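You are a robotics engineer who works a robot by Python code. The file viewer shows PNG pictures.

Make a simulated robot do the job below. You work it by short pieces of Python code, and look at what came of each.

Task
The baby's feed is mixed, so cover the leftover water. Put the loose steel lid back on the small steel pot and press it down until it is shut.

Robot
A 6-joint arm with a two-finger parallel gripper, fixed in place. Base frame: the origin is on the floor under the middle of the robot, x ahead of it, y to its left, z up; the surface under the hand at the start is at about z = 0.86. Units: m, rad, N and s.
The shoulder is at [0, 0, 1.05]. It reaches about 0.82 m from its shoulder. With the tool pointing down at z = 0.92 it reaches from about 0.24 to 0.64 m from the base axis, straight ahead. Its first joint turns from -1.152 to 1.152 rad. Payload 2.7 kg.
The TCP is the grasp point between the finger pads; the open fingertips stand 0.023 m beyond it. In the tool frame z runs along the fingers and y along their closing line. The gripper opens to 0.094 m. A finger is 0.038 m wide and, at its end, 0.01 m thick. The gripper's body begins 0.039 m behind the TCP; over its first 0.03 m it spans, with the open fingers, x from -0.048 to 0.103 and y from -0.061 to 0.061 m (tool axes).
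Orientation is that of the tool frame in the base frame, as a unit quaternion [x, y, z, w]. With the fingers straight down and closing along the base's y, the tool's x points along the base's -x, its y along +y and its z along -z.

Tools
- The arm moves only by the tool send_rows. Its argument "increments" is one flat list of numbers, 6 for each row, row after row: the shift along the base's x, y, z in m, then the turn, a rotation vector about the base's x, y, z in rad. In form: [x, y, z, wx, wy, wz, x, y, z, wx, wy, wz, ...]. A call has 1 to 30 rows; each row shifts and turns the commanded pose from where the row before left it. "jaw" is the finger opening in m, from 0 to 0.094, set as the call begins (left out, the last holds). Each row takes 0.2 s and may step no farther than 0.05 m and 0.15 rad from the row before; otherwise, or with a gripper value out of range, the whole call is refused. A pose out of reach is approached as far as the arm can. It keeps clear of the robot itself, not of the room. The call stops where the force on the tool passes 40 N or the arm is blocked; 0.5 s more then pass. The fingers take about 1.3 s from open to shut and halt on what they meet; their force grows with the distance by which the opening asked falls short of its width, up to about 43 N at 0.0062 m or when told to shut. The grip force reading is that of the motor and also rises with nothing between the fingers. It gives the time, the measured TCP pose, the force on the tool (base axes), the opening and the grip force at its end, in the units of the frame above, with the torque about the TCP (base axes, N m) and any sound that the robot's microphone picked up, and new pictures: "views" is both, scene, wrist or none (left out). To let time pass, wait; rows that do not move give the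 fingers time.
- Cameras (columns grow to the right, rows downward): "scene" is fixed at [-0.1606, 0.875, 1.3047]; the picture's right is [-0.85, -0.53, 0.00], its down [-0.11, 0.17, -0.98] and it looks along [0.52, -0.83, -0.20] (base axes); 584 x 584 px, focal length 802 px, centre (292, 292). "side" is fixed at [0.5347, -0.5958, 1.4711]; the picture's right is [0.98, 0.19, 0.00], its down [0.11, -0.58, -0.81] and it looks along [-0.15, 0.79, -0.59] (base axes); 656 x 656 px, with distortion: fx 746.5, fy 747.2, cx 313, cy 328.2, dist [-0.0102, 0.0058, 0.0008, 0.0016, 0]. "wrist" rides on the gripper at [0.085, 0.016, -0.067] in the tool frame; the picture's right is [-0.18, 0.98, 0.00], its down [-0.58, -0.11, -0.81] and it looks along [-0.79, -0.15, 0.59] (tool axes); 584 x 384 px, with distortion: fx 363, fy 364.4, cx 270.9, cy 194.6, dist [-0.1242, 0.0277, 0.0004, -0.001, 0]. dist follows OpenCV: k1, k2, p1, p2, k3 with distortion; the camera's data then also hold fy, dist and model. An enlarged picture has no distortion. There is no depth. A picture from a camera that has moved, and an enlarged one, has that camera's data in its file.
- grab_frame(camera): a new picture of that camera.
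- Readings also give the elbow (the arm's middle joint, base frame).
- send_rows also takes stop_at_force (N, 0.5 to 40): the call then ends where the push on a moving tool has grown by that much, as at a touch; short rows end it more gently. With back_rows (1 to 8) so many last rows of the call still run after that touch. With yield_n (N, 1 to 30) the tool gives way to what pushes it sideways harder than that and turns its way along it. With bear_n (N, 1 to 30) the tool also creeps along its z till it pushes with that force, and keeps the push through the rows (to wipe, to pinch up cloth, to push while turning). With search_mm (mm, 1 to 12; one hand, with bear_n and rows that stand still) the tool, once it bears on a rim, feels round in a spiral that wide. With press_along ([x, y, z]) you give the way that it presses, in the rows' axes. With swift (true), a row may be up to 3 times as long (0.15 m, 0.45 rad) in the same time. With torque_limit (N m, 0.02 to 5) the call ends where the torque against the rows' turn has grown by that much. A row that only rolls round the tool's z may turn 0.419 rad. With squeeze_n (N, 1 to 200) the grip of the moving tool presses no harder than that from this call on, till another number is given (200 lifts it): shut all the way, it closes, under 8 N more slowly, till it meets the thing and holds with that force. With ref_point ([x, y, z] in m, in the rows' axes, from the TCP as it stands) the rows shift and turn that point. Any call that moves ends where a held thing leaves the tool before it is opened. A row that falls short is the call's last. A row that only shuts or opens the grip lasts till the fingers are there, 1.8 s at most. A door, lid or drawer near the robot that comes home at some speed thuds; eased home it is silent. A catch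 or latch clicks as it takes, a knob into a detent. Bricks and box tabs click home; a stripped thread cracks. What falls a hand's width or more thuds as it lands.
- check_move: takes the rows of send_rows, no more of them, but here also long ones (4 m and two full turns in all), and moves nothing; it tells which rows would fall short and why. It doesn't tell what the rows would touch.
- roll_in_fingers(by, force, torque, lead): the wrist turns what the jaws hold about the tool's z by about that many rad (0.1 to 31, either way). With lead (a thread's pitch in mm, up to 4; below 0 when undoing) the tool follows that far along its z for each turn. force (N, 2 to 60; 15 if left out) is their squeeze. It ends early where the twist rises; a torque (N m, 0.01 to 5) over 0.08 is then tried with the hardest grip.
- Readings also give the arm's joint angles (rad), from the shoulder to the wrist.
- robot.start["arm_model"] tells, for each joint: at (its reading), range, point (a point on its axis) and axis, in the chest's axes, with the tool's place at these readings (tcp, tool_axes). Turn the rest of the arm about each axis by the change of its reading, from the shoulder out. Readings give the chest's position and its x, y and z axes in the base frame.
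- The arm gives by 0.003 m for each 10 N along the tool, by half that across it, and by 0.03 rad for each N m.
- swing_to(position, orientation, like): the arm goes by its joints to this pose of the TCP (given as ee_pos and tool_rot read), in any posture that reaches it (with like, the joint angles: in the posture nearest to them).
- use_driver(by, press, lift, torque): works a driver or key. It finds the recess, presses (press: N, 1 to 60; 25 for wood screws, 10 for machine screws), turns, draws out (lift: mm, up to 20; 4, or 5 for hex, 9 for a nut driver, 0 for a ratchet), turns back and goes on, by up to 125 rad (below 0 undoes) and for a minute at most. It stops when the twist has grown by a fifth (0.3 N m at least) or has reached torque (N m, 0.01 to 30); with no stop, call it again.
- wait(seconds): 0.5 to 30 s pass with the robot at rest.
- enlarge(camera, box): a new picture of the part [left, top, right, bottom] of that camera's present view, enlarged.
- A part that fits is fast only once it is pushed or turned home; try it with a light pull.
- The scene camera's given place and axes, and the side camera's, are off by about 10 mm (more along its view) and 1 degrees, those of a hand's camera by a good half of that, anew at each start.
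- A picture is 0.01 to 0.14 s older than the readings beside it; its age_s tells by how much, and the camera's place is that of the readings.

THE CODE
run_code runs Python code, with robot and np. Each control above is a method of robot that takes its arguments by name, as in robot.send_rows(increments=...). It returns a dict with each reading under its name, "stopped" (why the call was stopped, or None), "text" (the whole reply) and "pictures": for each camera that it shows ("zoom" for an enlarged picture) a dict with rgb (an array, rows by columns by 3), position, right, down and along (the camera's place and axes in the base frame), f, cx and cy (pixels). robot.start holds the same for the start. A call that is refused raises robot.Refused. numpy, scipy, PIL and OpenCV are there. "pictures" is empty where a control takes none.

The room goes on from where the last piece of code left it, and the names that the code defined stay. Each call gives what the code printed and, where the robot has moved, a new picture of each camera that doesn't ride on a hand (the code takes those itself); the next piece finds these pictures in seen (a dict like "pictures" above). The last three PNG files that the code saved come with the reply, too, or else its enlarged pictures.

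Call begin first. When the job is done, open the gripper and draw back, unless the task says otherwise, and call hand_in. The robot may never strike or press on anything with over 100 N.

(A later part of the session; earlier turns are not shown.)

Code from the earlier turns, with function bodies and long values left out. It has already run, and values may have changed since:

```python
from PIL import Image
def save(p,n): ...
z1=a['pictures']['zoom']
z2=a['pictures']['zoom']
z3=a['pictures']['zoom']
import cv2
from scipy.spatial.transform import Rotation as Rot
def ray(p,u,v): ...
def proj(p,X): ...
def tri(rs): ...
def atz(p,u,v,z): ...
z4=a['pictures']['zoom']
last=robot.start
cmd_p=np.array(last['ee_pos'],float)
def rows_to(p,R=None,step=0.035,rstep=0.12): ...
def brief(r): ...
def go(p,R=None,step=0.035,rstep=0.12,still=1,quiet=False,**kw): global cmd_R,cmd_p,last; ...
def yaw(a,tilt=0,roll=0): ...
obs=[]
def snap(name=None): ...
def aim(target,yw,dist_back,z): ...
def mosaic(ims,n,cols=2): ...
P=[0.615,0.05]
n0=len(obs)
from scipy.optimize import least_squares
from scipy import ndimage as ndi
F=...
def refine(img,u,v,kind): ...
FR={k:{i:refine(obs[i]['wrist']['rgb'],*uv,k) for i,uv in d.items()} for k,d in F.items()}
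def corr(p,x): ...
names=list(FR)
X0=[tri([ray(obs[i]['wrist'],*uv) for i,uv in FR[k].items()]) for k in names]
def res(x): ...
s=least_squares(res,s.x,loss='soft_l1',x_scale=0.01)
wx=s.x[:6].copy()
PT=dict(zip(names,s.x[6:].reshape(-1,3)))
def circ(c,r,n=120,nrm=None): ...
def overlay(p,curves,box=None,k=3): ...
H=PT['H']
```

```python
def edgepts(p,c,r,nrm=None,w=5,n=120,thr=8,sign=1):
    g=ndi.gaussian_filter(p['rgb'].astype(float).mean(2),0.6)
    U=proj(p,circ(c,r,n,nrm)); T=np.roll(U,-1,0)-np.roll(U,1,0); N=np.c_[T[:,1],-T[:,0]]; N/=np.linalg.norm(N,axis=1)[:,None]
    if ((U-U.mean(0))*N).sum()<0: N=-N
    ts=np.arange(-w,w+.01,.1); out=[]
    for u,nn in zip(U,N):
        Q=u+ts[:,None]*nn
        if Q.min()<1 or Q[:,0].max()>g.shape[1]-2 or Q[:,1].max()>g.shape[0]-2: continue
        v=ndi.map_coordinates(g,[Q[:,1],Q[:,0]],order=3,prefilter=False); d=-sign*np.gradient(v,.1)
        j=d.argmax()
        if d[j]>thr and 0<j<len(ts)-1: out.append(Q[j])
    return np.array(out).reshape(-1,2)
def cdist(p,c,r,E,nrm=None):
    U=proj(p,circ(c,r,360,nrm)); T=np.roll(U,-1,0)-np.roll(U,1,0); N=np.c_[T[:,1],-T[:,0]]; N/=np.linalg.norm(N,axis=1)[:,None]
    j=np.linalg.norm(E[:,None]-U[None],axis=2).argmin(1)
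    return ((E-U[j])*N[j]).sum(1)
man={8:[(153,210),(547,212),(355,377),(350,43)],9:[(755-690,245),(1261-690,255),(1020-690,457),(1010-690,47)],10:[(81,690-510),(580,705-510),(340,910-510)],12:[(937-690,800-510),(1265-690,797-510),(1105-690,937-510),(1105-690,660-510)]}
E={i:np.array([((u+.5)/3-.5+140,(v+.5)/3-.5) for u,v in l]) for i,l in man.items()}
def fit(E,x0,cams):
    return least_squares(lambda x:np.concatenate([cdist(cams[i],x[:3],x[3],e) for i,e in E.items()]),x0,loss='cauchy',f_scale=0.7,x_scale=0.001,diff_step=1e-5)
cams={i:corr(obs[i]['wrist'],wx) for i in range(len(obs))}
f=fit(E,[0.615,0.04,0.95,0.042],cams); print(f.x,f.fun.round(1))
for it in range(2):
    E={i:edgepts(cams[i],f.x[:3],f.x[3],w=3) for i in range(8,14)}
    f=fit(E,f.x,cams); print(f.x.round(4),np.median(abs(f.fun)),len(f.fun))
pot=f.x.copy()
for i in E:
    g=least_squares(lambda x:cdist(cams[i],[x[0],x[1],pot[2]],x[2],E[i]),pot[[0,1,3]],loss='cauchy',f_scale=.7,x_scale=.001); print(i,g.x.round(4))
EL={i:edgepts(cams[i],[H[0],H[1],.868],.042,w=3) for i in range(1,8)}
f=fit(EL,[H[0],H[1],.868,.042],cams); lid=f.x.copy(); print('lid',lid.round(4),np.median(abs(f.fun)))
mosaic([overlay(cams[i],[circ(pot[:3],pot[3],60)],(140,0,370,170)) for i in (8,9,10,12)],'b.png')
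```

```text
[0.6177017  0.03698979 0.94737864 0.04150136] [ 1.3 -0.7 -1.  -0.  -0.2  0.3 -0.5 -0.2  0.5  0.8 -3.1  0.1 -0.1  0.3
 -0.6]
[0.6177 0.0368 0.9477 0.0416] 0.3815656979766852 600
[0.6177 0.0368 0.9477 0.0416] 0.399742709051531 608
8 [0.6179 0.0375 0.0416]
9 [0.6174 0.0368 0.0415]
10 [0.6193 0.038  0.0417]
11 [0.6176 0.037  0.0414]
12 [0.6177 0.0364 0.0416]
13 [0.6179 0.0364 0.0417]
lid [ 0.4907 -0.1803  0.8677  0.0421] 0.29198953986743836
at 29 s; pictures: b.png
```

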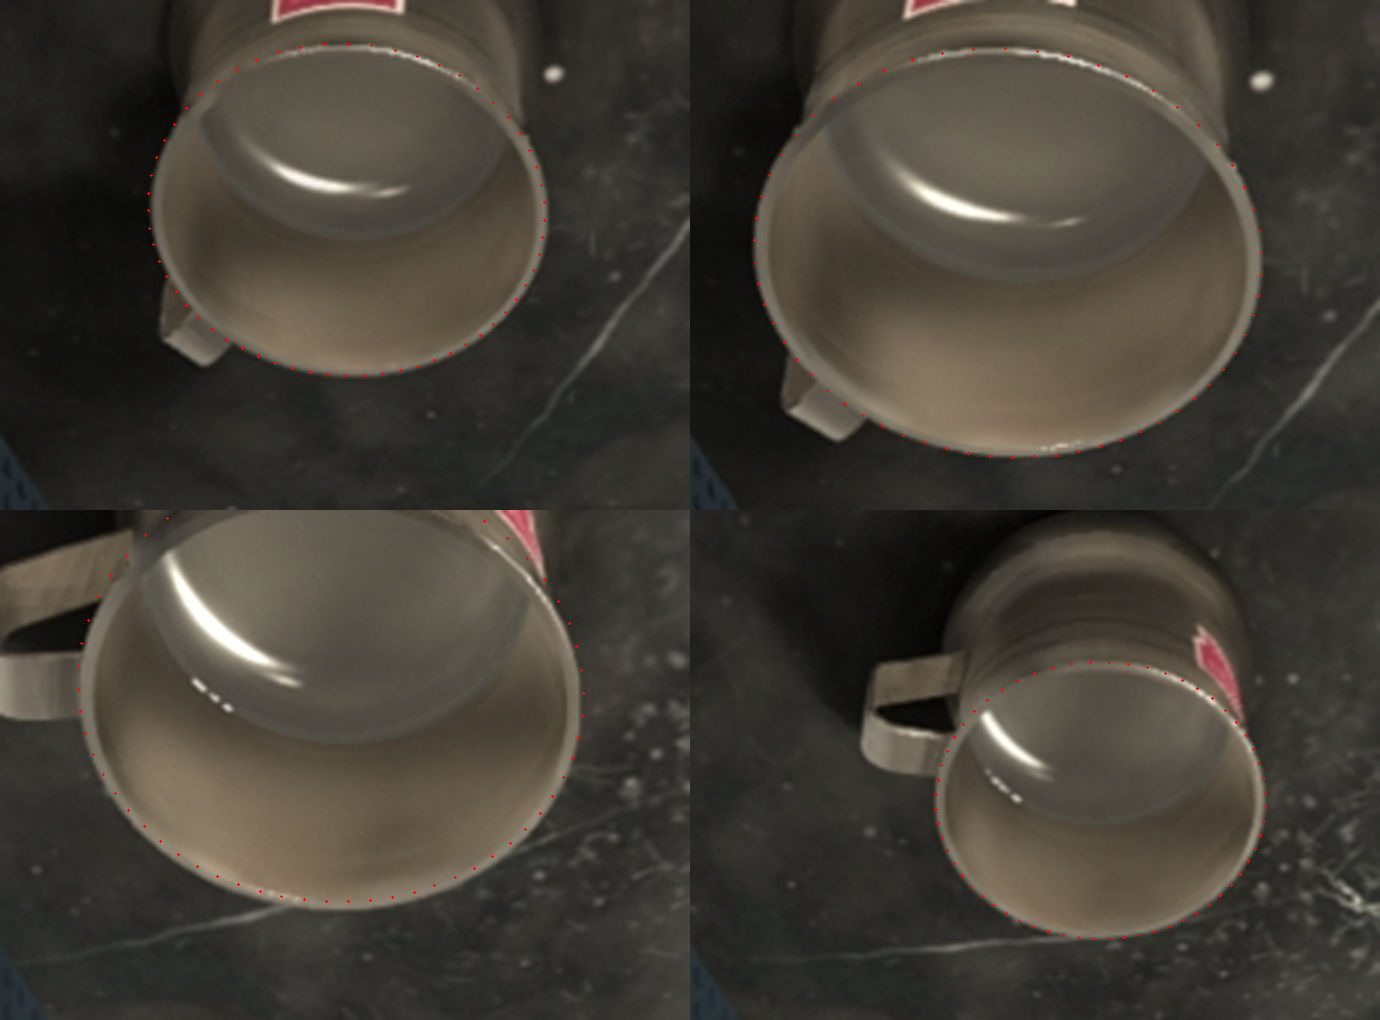

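```python
RG=yaw(-30)
def settle(p,R=None,n=3,tol=0.0004,**kw):
    global cmd_p
    p=np.array(p,float)
    for k in range(n):
        e=p-np.array(last['ee_pos'])
        if np.abs(e).max()<tol: break
        go(cmd_p+0.8*e,R,still=3,quiet=True,**kw)
    brief(last); print('cmd',cmd_p.round(4))
go([lid[0],lid[1],1.04],RG,still=0)
go([lid[0],lid[1],0.915],RG,step=0.02,still=3)
settle([lid[0],lid[1],0.915])
d=snap(); c=corr(d['wrist'],wx)
e=edgepts(c,lid[:3],lid[3],w=4)
g=least_squares(lambda x:cdist(c,[x[0],x[1],lid[2]],x[2],e),lid[[0,1,3]],loss='cauchy',f_scale=.7,x_scale=.001); print(g.x.round(4))
tp=np.array(last['ee_pos']); RR=Rot.from_quat(last['tool_rot'])
tips=np.array([tp+RR.apply([x,y,0.023]) for y in (-0.0468,0.0468) for x in np.linspace(-.019,.019,9)])
Image.fromarray(overlay(c,[circ(lid[:3],lid[3],60),tips],k=2)).save('a.png')
```

```text
{'time': 30.7, 'ee_pos': [0.4895, -0.1812, 1.0403], 'tool_rot': [0.259, 0.966, 0.004, -0.001], 'wrist_force': [0.1, 0.9, 0.0], 'moment': [0.02, 0.01, 0.01], 'finger_gap': 0.0936, 'gripper_force': 0.2, 'stopped': None}
{'time': 32.9, 'ee_pos': [0.4936, -0.1817, 0.915], 'tool_rot': [0.259, 0.966, 0.004, -0.001], 'wrist_force': [-0.1, 0.2, -0.1], 'moment': [0.01, 0.01, 0.0], 'finger_gap': 0.0936, 'gripper_force': 0.1, 'stopped': None}
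{'time': 34.7, 'ee_pos': [0.4905, -0.1803, 0.9148], 'tool_rot': [0.259, 0.966, 0.003, -0.001], 'wrist_force': [0.2, 0.2, -0.1], 'moment': [0.01, 0.0, 0.0], 'finger_gap': 0.0936, 'gripper_force': 0.1, 'stopped': None}
cmd [ 0.4893 -0.1795  0.9146]
[ 0.4903 -0.181   0.0419]
at 35 s; pictures: scene, side, a.png
```

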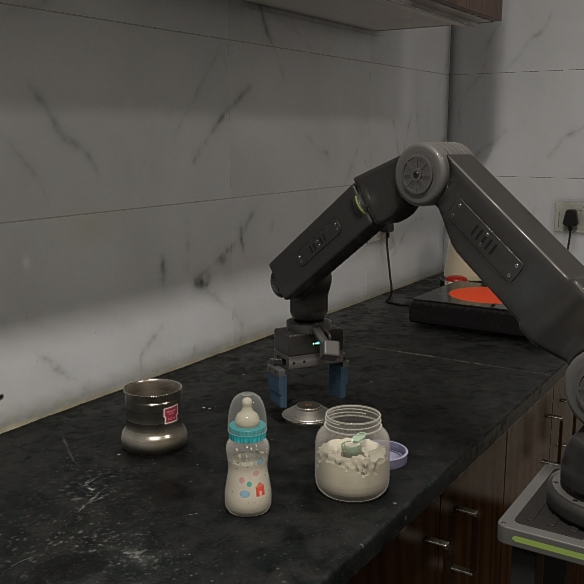

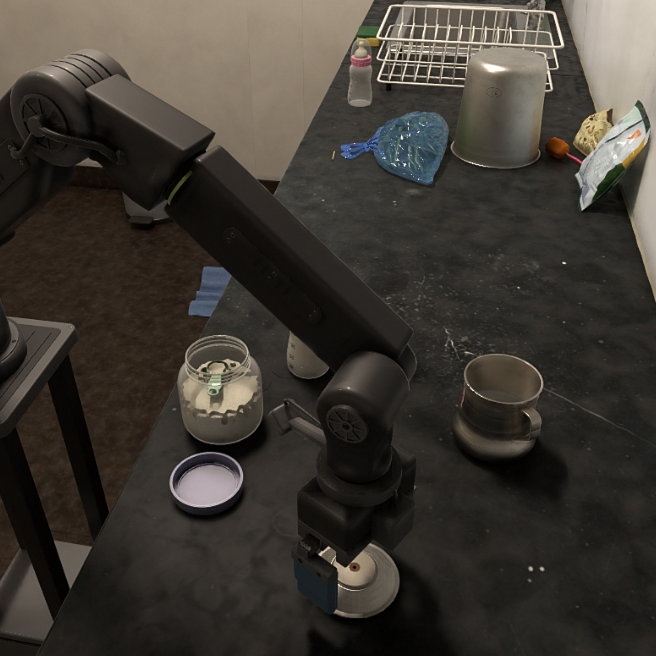

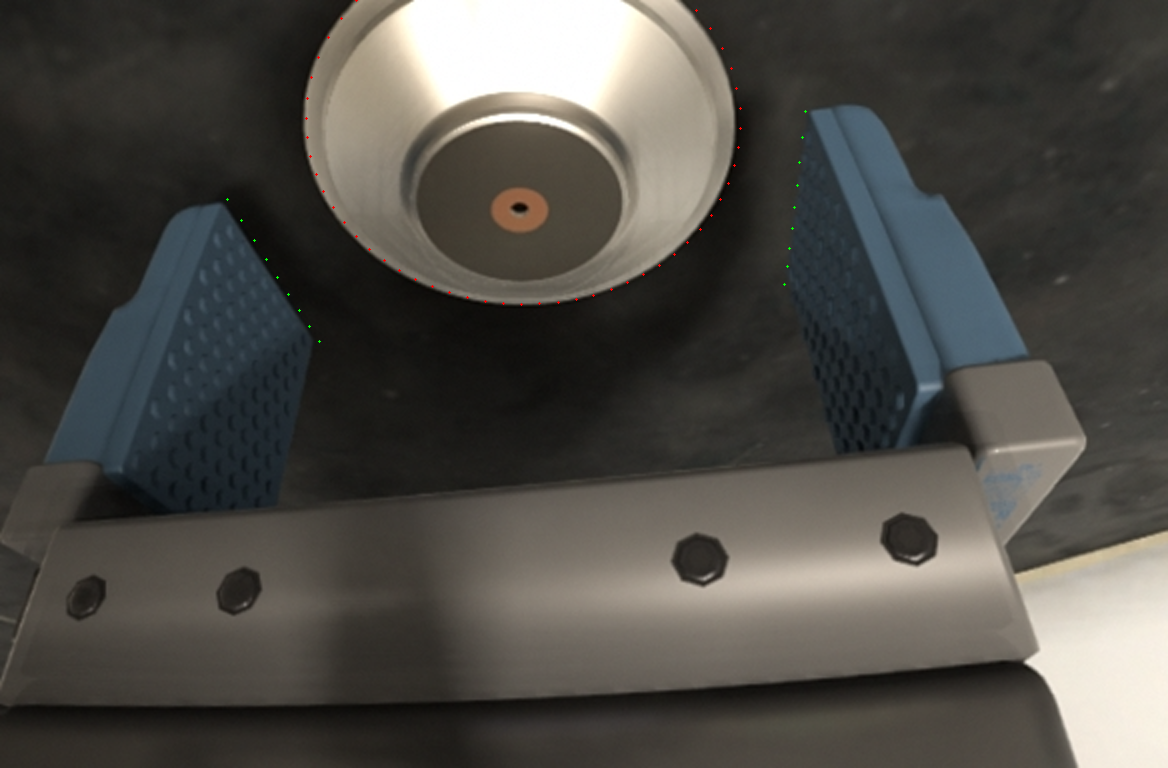

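```python
G=np.array([0.4905,-0.1806])
go(cmd_p+[0,0,-0.017],step=0.006,still=3,stop_at_force=4)
settle([*G,0.897])
go(cmd_p+[0,0,-0.0108],step=0.003,still=3,stop_at_force=4)
d=snap(); c=corr(d['wrist'],wx)
Image.fromarray(overlay(c,[circ(lid[:3],lid[3],60)],k=2)).save('a.png')
a=robot.enlarge(camera='scene',box=[255,360,355,460]); save(a['pictures']['zoom'],'b.png')
print(cmd_p)
```

```text
{'time': 36.1, 'ee_pos': [0.4899, -0.1796, 0.8962], 'tool_rot': [0.259, 0.966, 0.003, -0.001], 'wrist_force': [-0.5, 0.4, -0.4], 'moment': [-0.01, 0.0, 0.01], 'finger_gap': 0.0936, 'gripper_force': 0.0, 'stopped': None}
{'time': 38.8, 'ee_pos': [0.4903, -0.1813, 0.8978], 'tool_rot': [0.259, 0.966, 0.004, -0.001], 'wrist_force': [-0.1, -0.4, 0.0], 'moment': [-0.01, -0.02, -0.01], 'finger_gap': 0.0936, 'gripper_force': 0.0, 'stopped': None}
cmd [ 0.4905 -0.1808  0.8977]
{'time': 40.4, 'ee_pos': [0.4901, -0.1797, 0.8872], 'tool_rot': [0.259, 0.966, 0.004, -0.001], 'wrist_force': [0.1, 0.0, -0.3], 'moment': [0.01, 0.0, 0.04], 'finger_gap': 0.0936, 'gripper_force': 0.0, 'stopped': None}
[ 0.49047539 -0.18081148  0.88688   ]
at 40 s; pictures: scene, side, a.png, b.png
```

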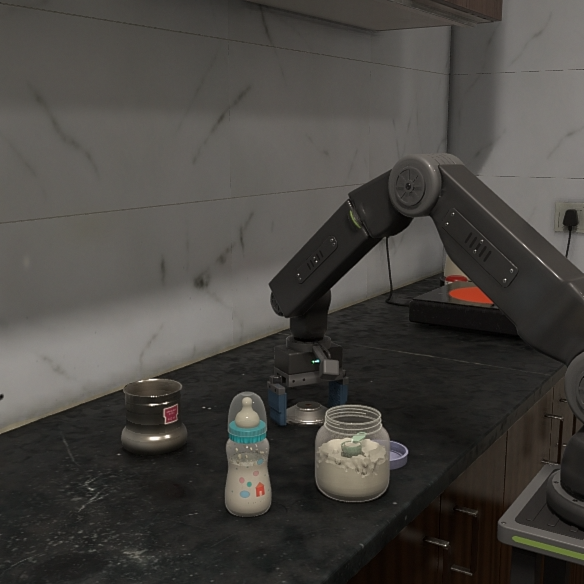

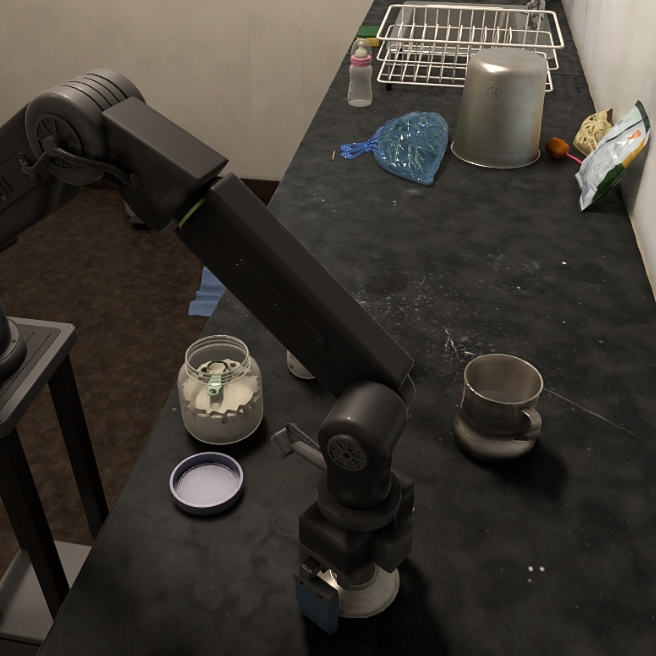

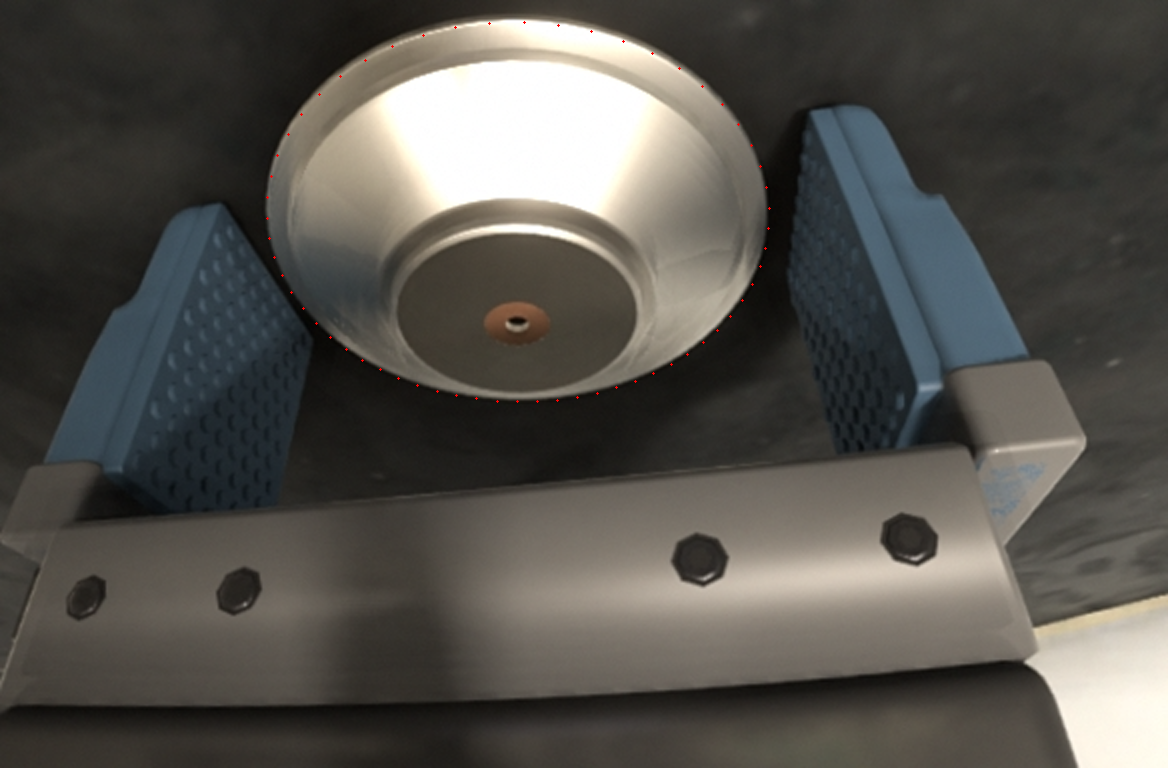

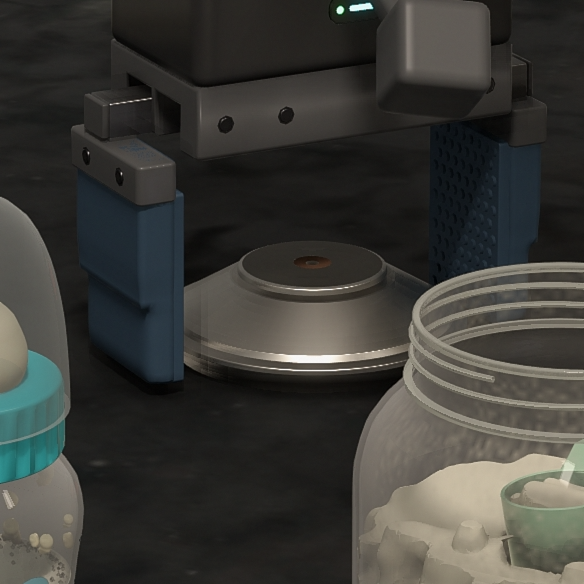

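```python
go(cmd_p+[0,-0.0003,-0.001],still=2,stop_at_force=4)
r=robot.send_rows(increments=[0]*6*8,jaw=0.0,squeeze_n=14); last=r; brief(r)
dg=snap()
go(cmd_p+[0,0,0.03],step=0.005,still=3)
d=snap(); c=corr(d['wrist'],wx)
save(d['wrist'],'a.png')
a=robot.enlarge(camera='scene',box=[255,340,355,440]); save(a['pictures']['zoom'],'b.png')
```

```text
{'time': 41.2, 'ee_pos': [0.4904, -0.1806, 0.8849], 'tool_rot': [0.259, 0.966, 0.004, -0.001], 'wrist_force': [-0.2, 0.3, 0.1], 'moment': [-0.02, 0.04, 0.0], 'finger_gap': 0.0936, 'gripper_force': 0.2, 'stopped': None}
{'time': 44.0, 'ee_pos': [0.4903, -0.1806, 0.8849], 'tool_rot': [0.259, 0.966, 0.003, -0.001], 'wrist_force': [0.1, -0.3, 0.4], 'moment': [-0.02, 0.01, 0.0], 'finger_gap': 0.0827, 'gripper_force': 12.2, 'stopped': None}
{'time': 46.1, 'ee_pos': [0.4908, -0.1815, 0.915], 'tool_rot': [0.259, 0.966, 0.003, -0.001], 'wrist_force': [-0.2, 0.5, 1.2], 'moment': [-0.03, 0.0, -0.01], 'finger_gap': 0.0827, 'gripper_force': 12.0, 'stopped': None}
at 46 s; pictures: scene, side, a.png, b.png
```

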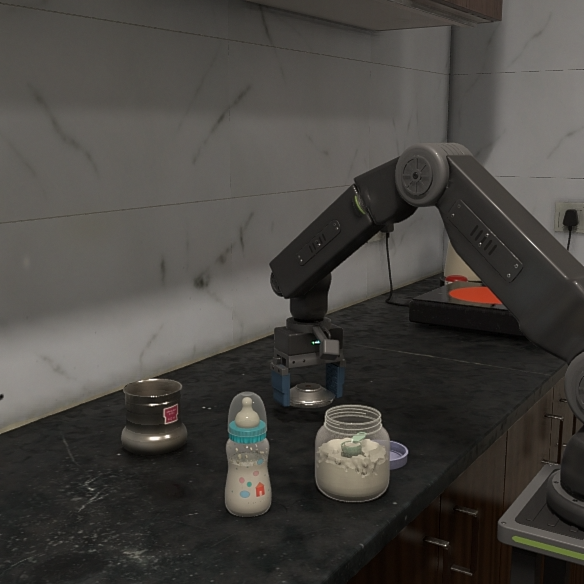

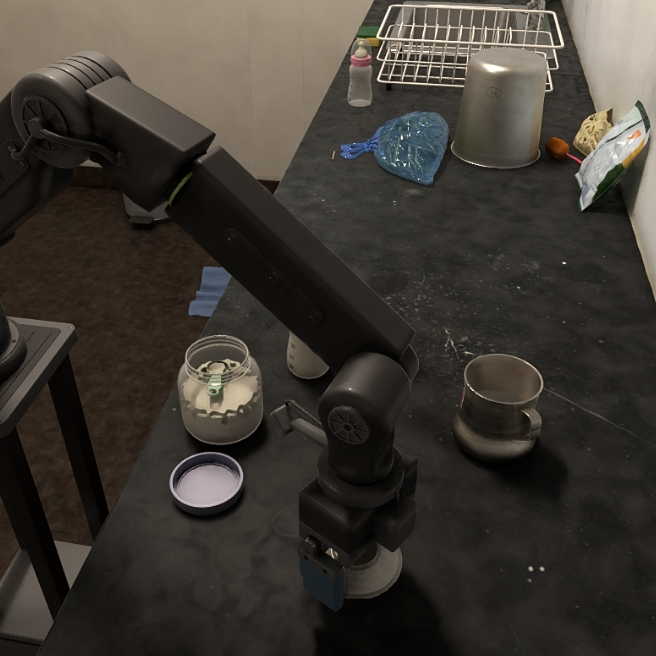

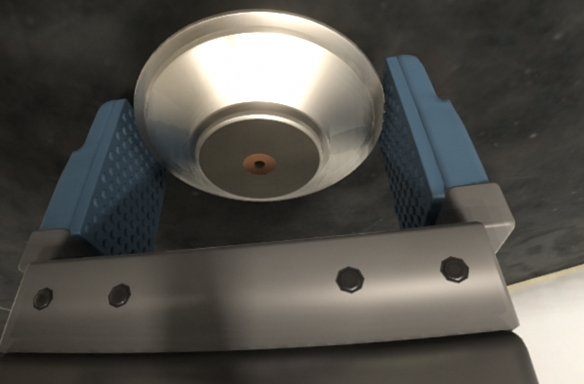

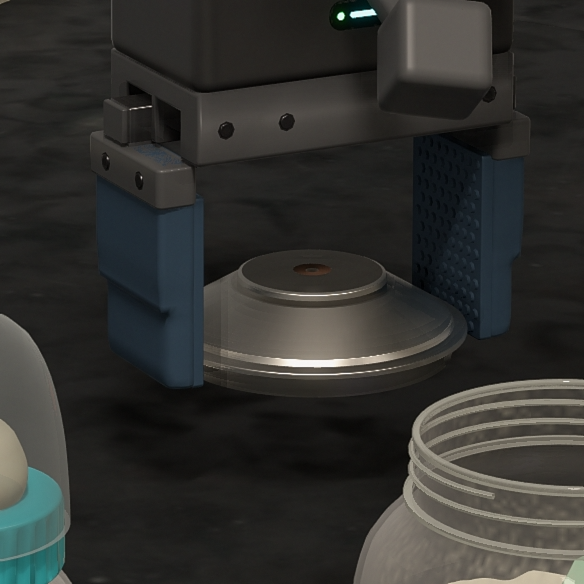

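```python
def lid_in_hand(d,c0):
    c=corr(d['wrist'],wx)
    e=edgepts(c,c0,lid[3],w=6,thr=10)
    h=refine(d['wrist']['rgb'],259,164,'H')
    def rs(x):
        top=x[:3]+Rot.from_rotvec([x[3],x[4],0]).apply([0,0,H[2]-lid[2]])
        return np.r_[cdist(c,x[:3],lid[3],e,x[3:5]),3*(proj(c,top)[0]-h)]
    g=least_squares(rs,np.r_[c0,0,0],loss='cauchy',f_scale=.7,x_scale=[.001]*3+[.01]*2,diff_step=None)
    print('lid',g.x.round(4),'rel',(g.x[:3]-d['p']).round(4),'hole px',np.round(h,1),np.median(abs(g.fun)).round(2))
    return g.x
for dd in (dg,d): lid_in_hand(dd,dd['p']+[0,0,-0.0172])
go([0.50,-0.16,1.02],step=0.02,still=0)
go([pot[0],pot[1],1.02],step=0.02,still=2)
go([pot[0],pot[1],0.989],step=0.006,still=3)
settle([pot[0],pot[1],0.989])
d=snap(); c=corr(d['wrist'],wx); x=lid_in_hand(d,d['p']+[0,0,-0.0172])
Image.fromarray(overlay(c,[circ(pot[:3],pot[3],60),circ(x[:3],lid[3],60,x[3:])],k=2)).save('a.png')
a=robot.enlarge(camera='scene',box=[100,330,210,440]); save(a['pictures']['zoom'],'b.png')
a=robot.enlarge(camera='side',box=[440,310,570,440]); save(a['pictures']['zoom'],'c.png')
```

```text
lid [ 0.4909 -0.1804  0.8685  0.0028 -0.0009] rel [ 0.0006  0.0002 -0.0164] hole px [257.1 160.1] 0.12
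lid [ 4.914e-01 -1.807e-01  8.982e-01  4.100e-03 -3.000e-04] rel [ 0.0006  0.0008 -0.0168] hole px [258.9 163.4] 0.12
{'time': 47.7, 'ee_pos': [0.4983, -0.1595, 1.0203], 'tool_rot': [0.259, 0.966, 0.003, -0.001], 'wrist_force': [-0.3, -0.3, -0.6], 'moment': [0.02, 0.01, 0.04], 'finger_gap': 0.0827, 'gripper_force': 12.2, 'stopped': None}
{'time': 50.6, 'ee_pos': [0.6169, 0.0379, 1.0193], 'tool_rot': [0.259, 0.966, 0.003, -0.001], 'wrist_force': [0.3, -0.1, -1.0], 'moment': [-0.02, 0.04, -0.02], 'finger_gap': 0.0827, 'gripper_force': 11.9, 'stopped': None}
{'time': 52.9, 'ee_pos': [0.6172, 0.0373, 0.9887], 'tool_rot': [0.259, 0.966, 0.003, -0.001], 'wrist_force': [-0.4, -0.8, -0.2], 'moment': [0.0, 0.02, 0.03], 'finger_gap': 0.0827, 'gripper_force': 12.0, 'stopped': None}
{'time': 55.9, 'ee_pos': [0.6158, 0.0371, 0.9885], 'tool_rot': [0.259, 0.966, 0.003, -0.001], 'wrist_force': [-0.5, 0.4, -1.0], 'moment': [0.01, -0.02, -0.05], 'finger_gap': 0.0827, 'gripper_force': 11.9, 'stopped': None}
cmd [0.6167 0.036  0.989 ]
lid [0.6162 0.0377 0.9715 0.0051 0.0029] rel [ 0.0004  0.0006 -0.017 ] hole px [259.  163.7] 0.1
at 56 s; pictures: scene, side, a.png, b.png, c.png
```

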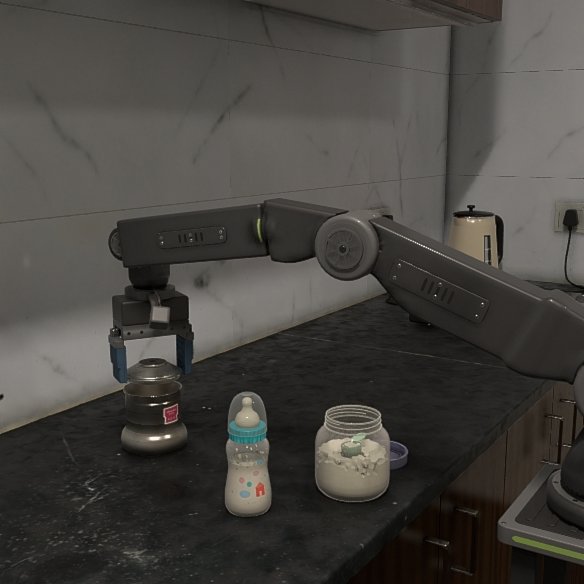

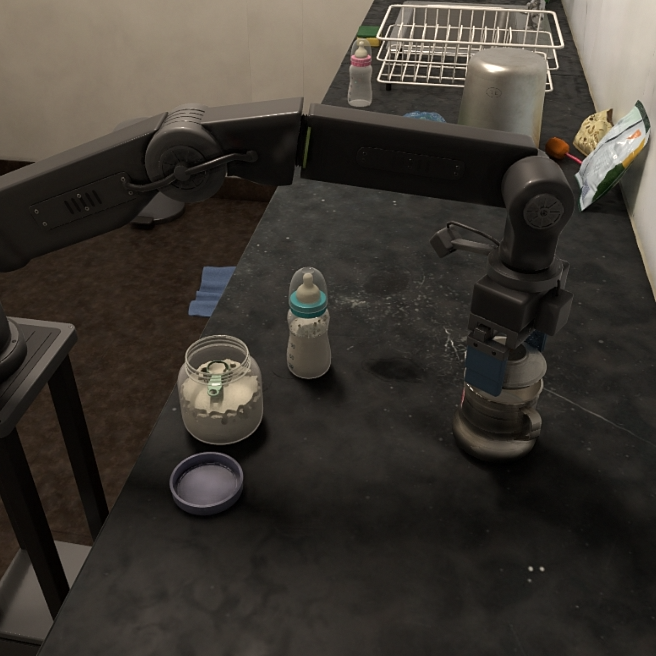

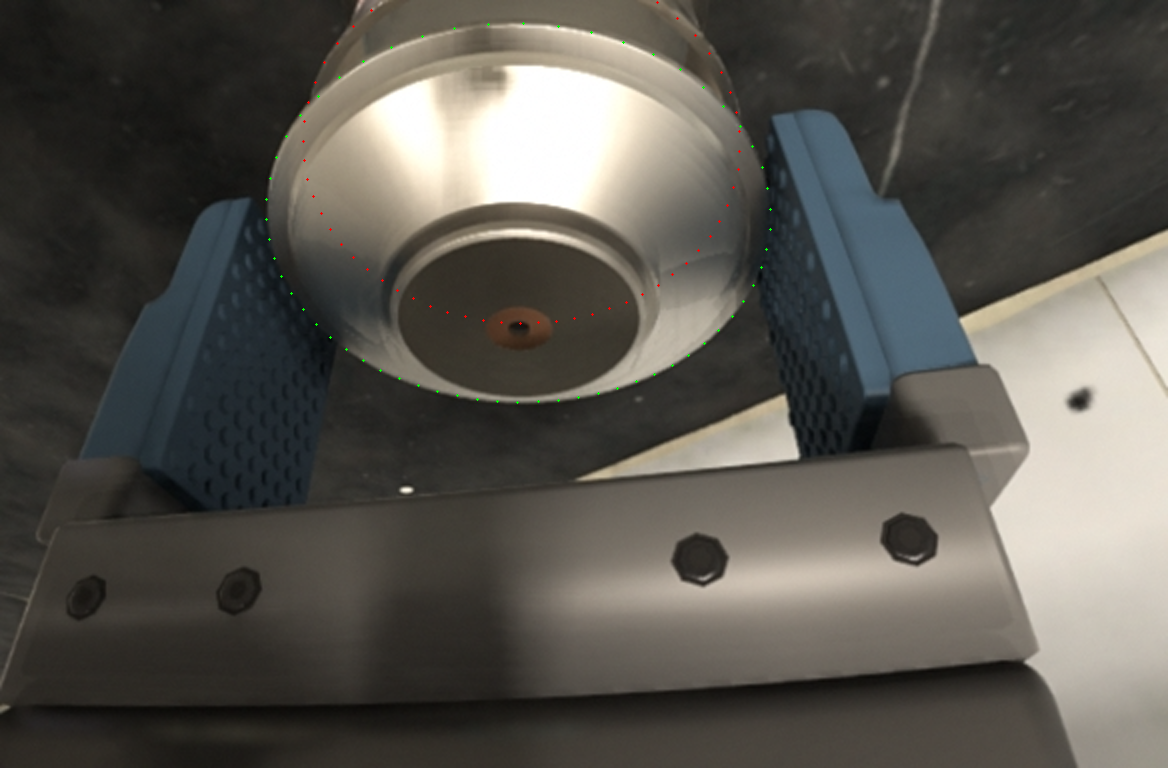

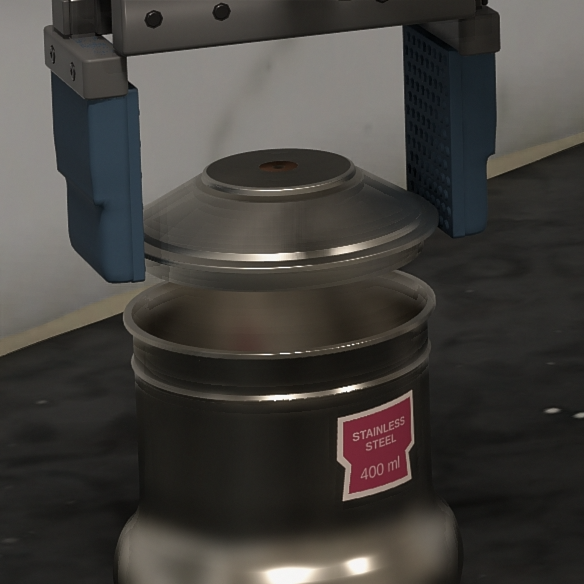

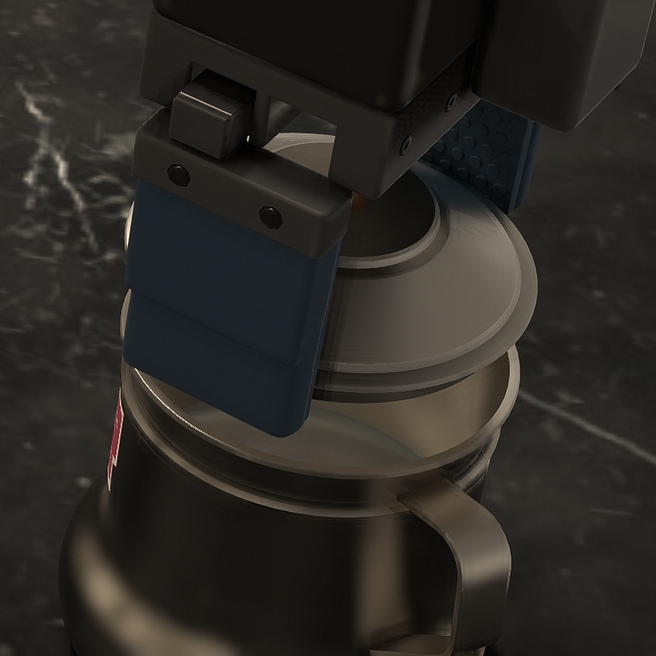

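```python
# correct fixed cameras from points measured with the wrist camera
sd=robot.start['pictures']['side']; sc=robot.start['pictures']['scene']
sp={k:refine(sd['rgb'],*uv,'A') for k,uv in {'A':(531,568),'B':(542,569),'C':(529,580)}.items()}
def zfit(z,c,r,pts): return np.array(pts,float)
rim_side=np.array([(147,175),(546,222),(310,69),(385,326),(200,97),(500,137),(250,297),(480,307)],float)
rim_scene=np.array([(106,146),(451,127),(290,80),(275,190)],float)
def rs(x):
    o=list(proj(corr(z1,x),H)[0]-(325,257))
    for k in sp: o+=list((proj(corr(sd,x),PT[k])[0]-sp[k])*2)
    o+=list(cdist(corr(z2,x),pot[:3],pot[3],rim_side)*0.7)
    return np.r_[o,x[:3]/0.01*2,x[3:]/0.017*2]
g=least_squares(rs,np.zeros(6),x_scale=.01,loss='soft_l1',f_scale=2); sx=g.x; print(sx.round(4),g.fun.round(1))
def rs2(x):
    o=list(proj(corr(z3,x),H)[0]-(283,204))
    o+=list(cdist(corr(z4,x),pot[:3],pot[3],rim_scene))
    return np.r_[o,x[:3]/0.01*2,x[3:]/0.017*2]
g=least_squares(rs2,np.zeros(6),x_scale=.01,loss='soft_l1',f_scale=2); cx_=g.x; print(cx_.round(4),g.fun.round(1))
def look(lc,nrm=None):
    zs=corr(robot.enlarge(camera='scene',box=[105,345,205,445])['pictures']['zoom'],cx_)
    zd=corr(robot.enlarge(camera='side',box=[445,325,560,440])['pictures']['zoom'],sx)
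    cur=[circ(pot[:3],pot[3],60),circ(lc,lid[3],60,nrm),np.array(lc)+[0,0,H[2]-lid[2]]]
    Image.fromarray(overlay(zs,cur,k=2)).save('a.png'); Image.fromarray(overlay(zd,cur,k=2)).save('b.png')
    return zs,zd
zs,zd=look(x[:3])
```

```text
[ 0.0032 -0.0008 -0.0033 -0.0121 -0.0062  0.0074] [ 0.3 -0.9  0.2  0.1  0.7  1.8  0.4  0.7  1.1 -0.1 -0.5  0.4  1.8  0.3
  0.2  0.5  0.6 -0.2 -0.7 -1.4 -0.7  0.9]
[-0.0013 -0.0107  0.0298  0.0036 -0.0144 -0.0045] [-0.4 -0.2 -0.1  0.3 -1.9 -1.5 -0.3 -2.1  6.   0.4 -1.7 -0.5]
at 56 s; pictures: a.png, b.png
```

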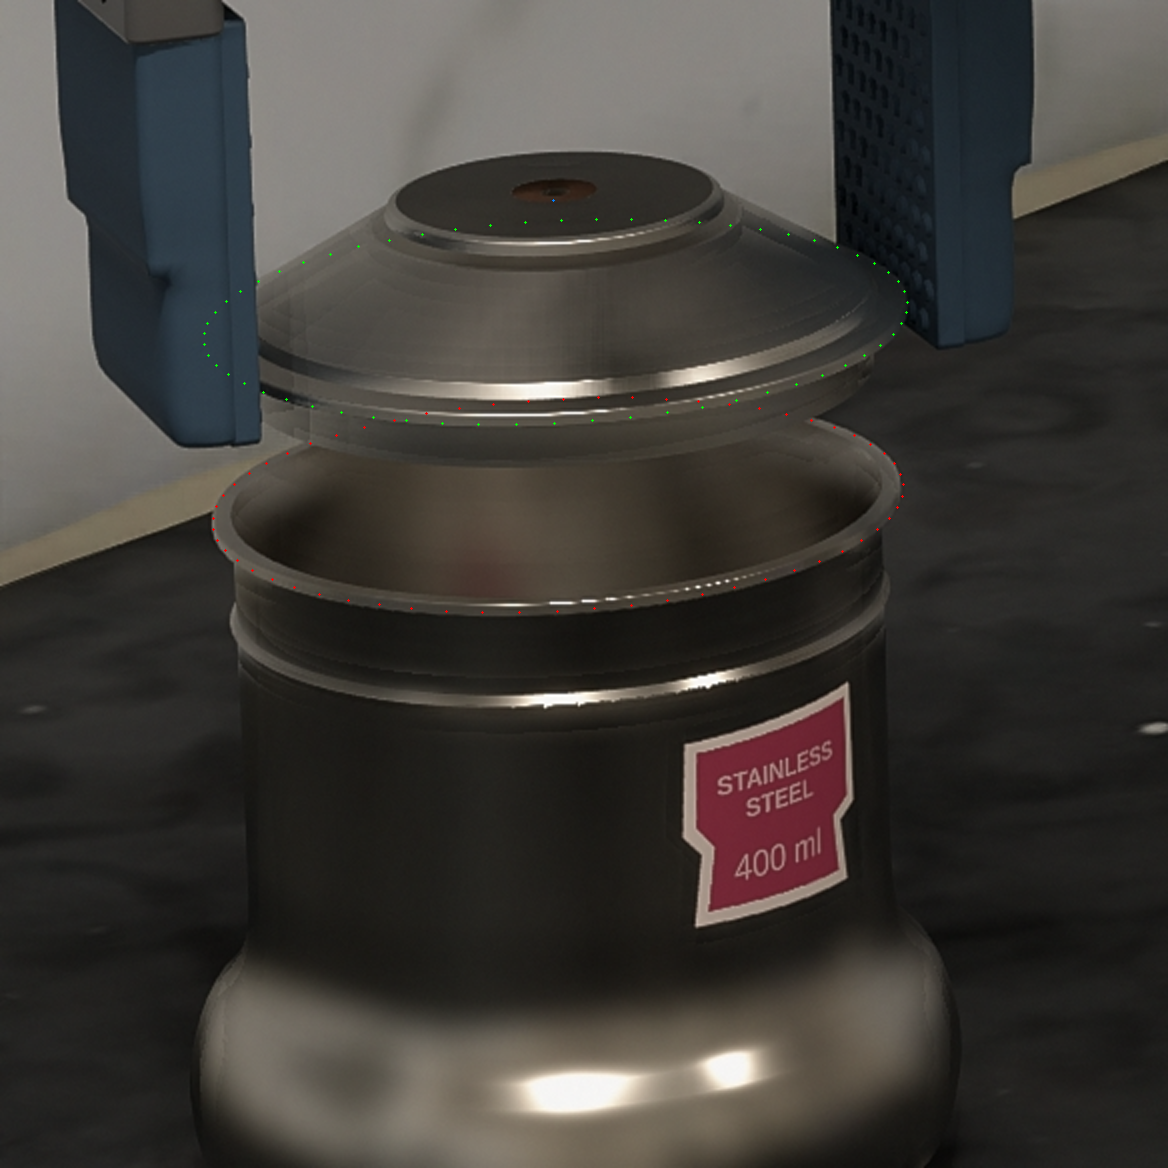

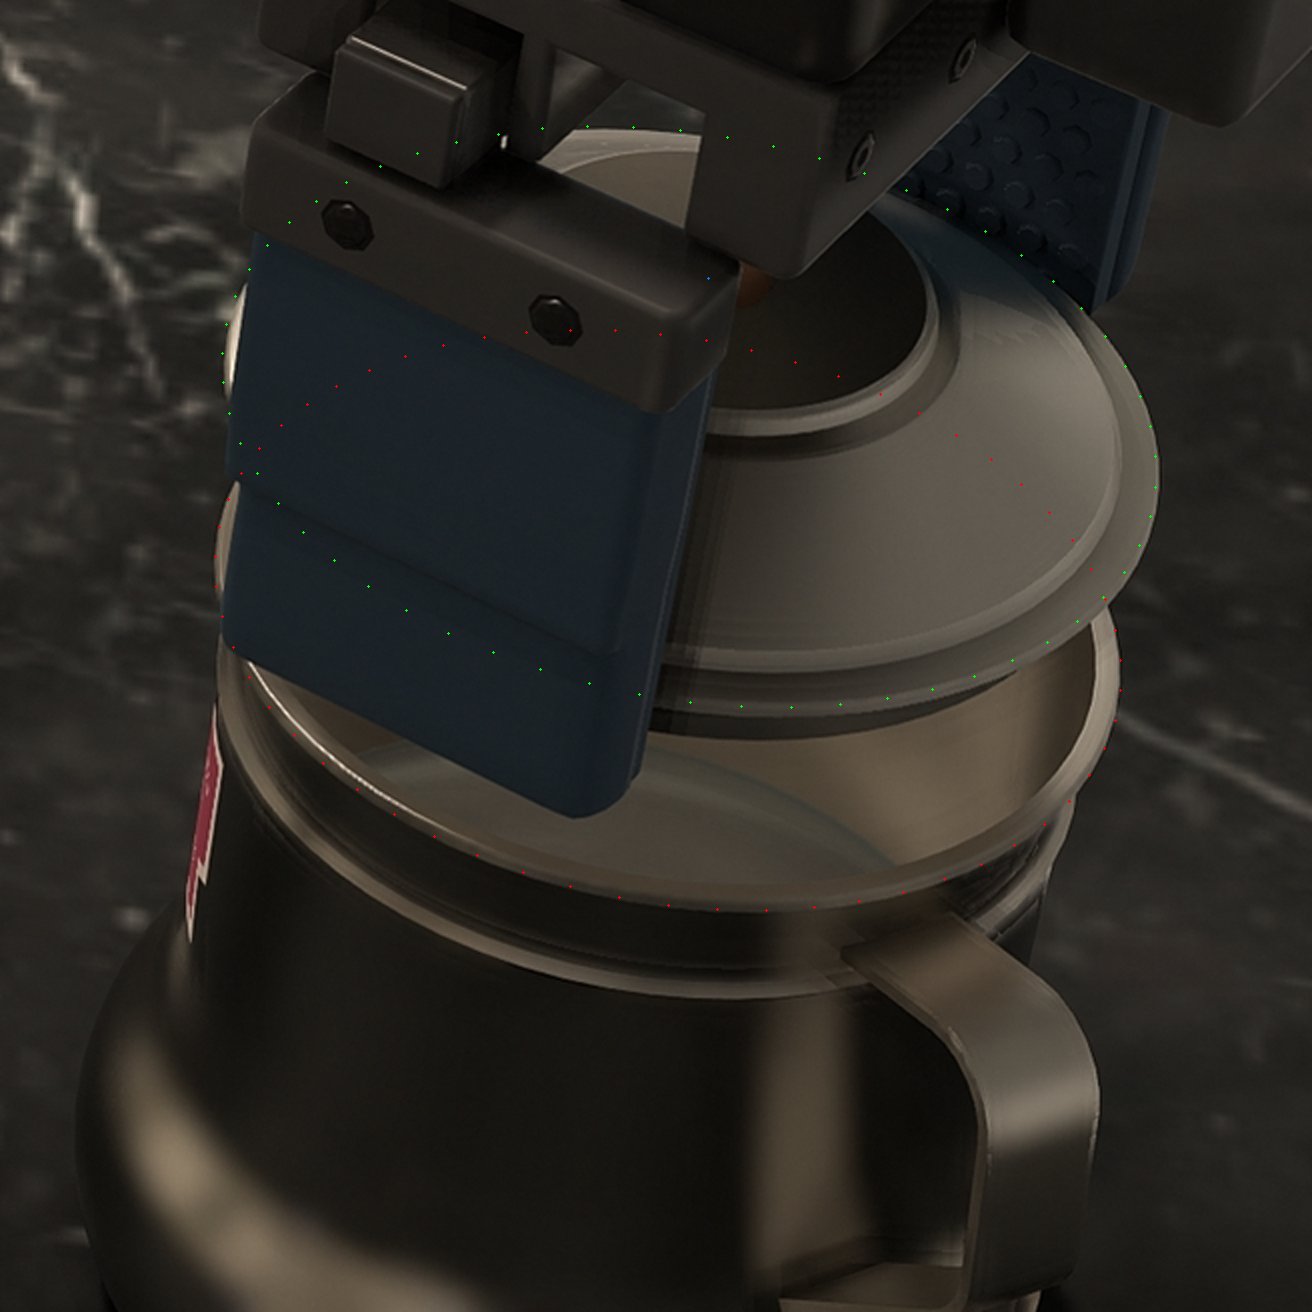

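```python
go(cmd_p+[0.0011,-0.0004,-0.012],step=0.003,still=3,stop_at_force=4)
print(cmd_p)
d=snap(); x=lid_in_hand(d,d['p']+[0,0,-0.0172]); print('offset',(x[:3]-pot[:3]).round(4))
zs,zd=look(x[:3])
```

```text
{'time': 57.8, 'ee_pos': [0.6184, 0.0345, 0.9774], 'tool_rot': [0.259, 0.966, 0.003, -0.001], 'wrist_force': [-0.1, -0.7, -0.4], 'moment': [-0.01, 0.01, 0.01], 'finger_gap': 0.0827, 'gripper_force': 12.6, 'stopped': None}
[0.61780643 0.03559104 0.977     ]
lid [0.6188 0.0362 0.9605 0.0043 0.001 ] rel [ 0.0004  0.0017 -0.0169] hole px [259.1 163.6] 0.07
offset [ 0.0011 -0.0006  0.0128]
at 58 s; pictures: scene, side, a.png, b.png
```

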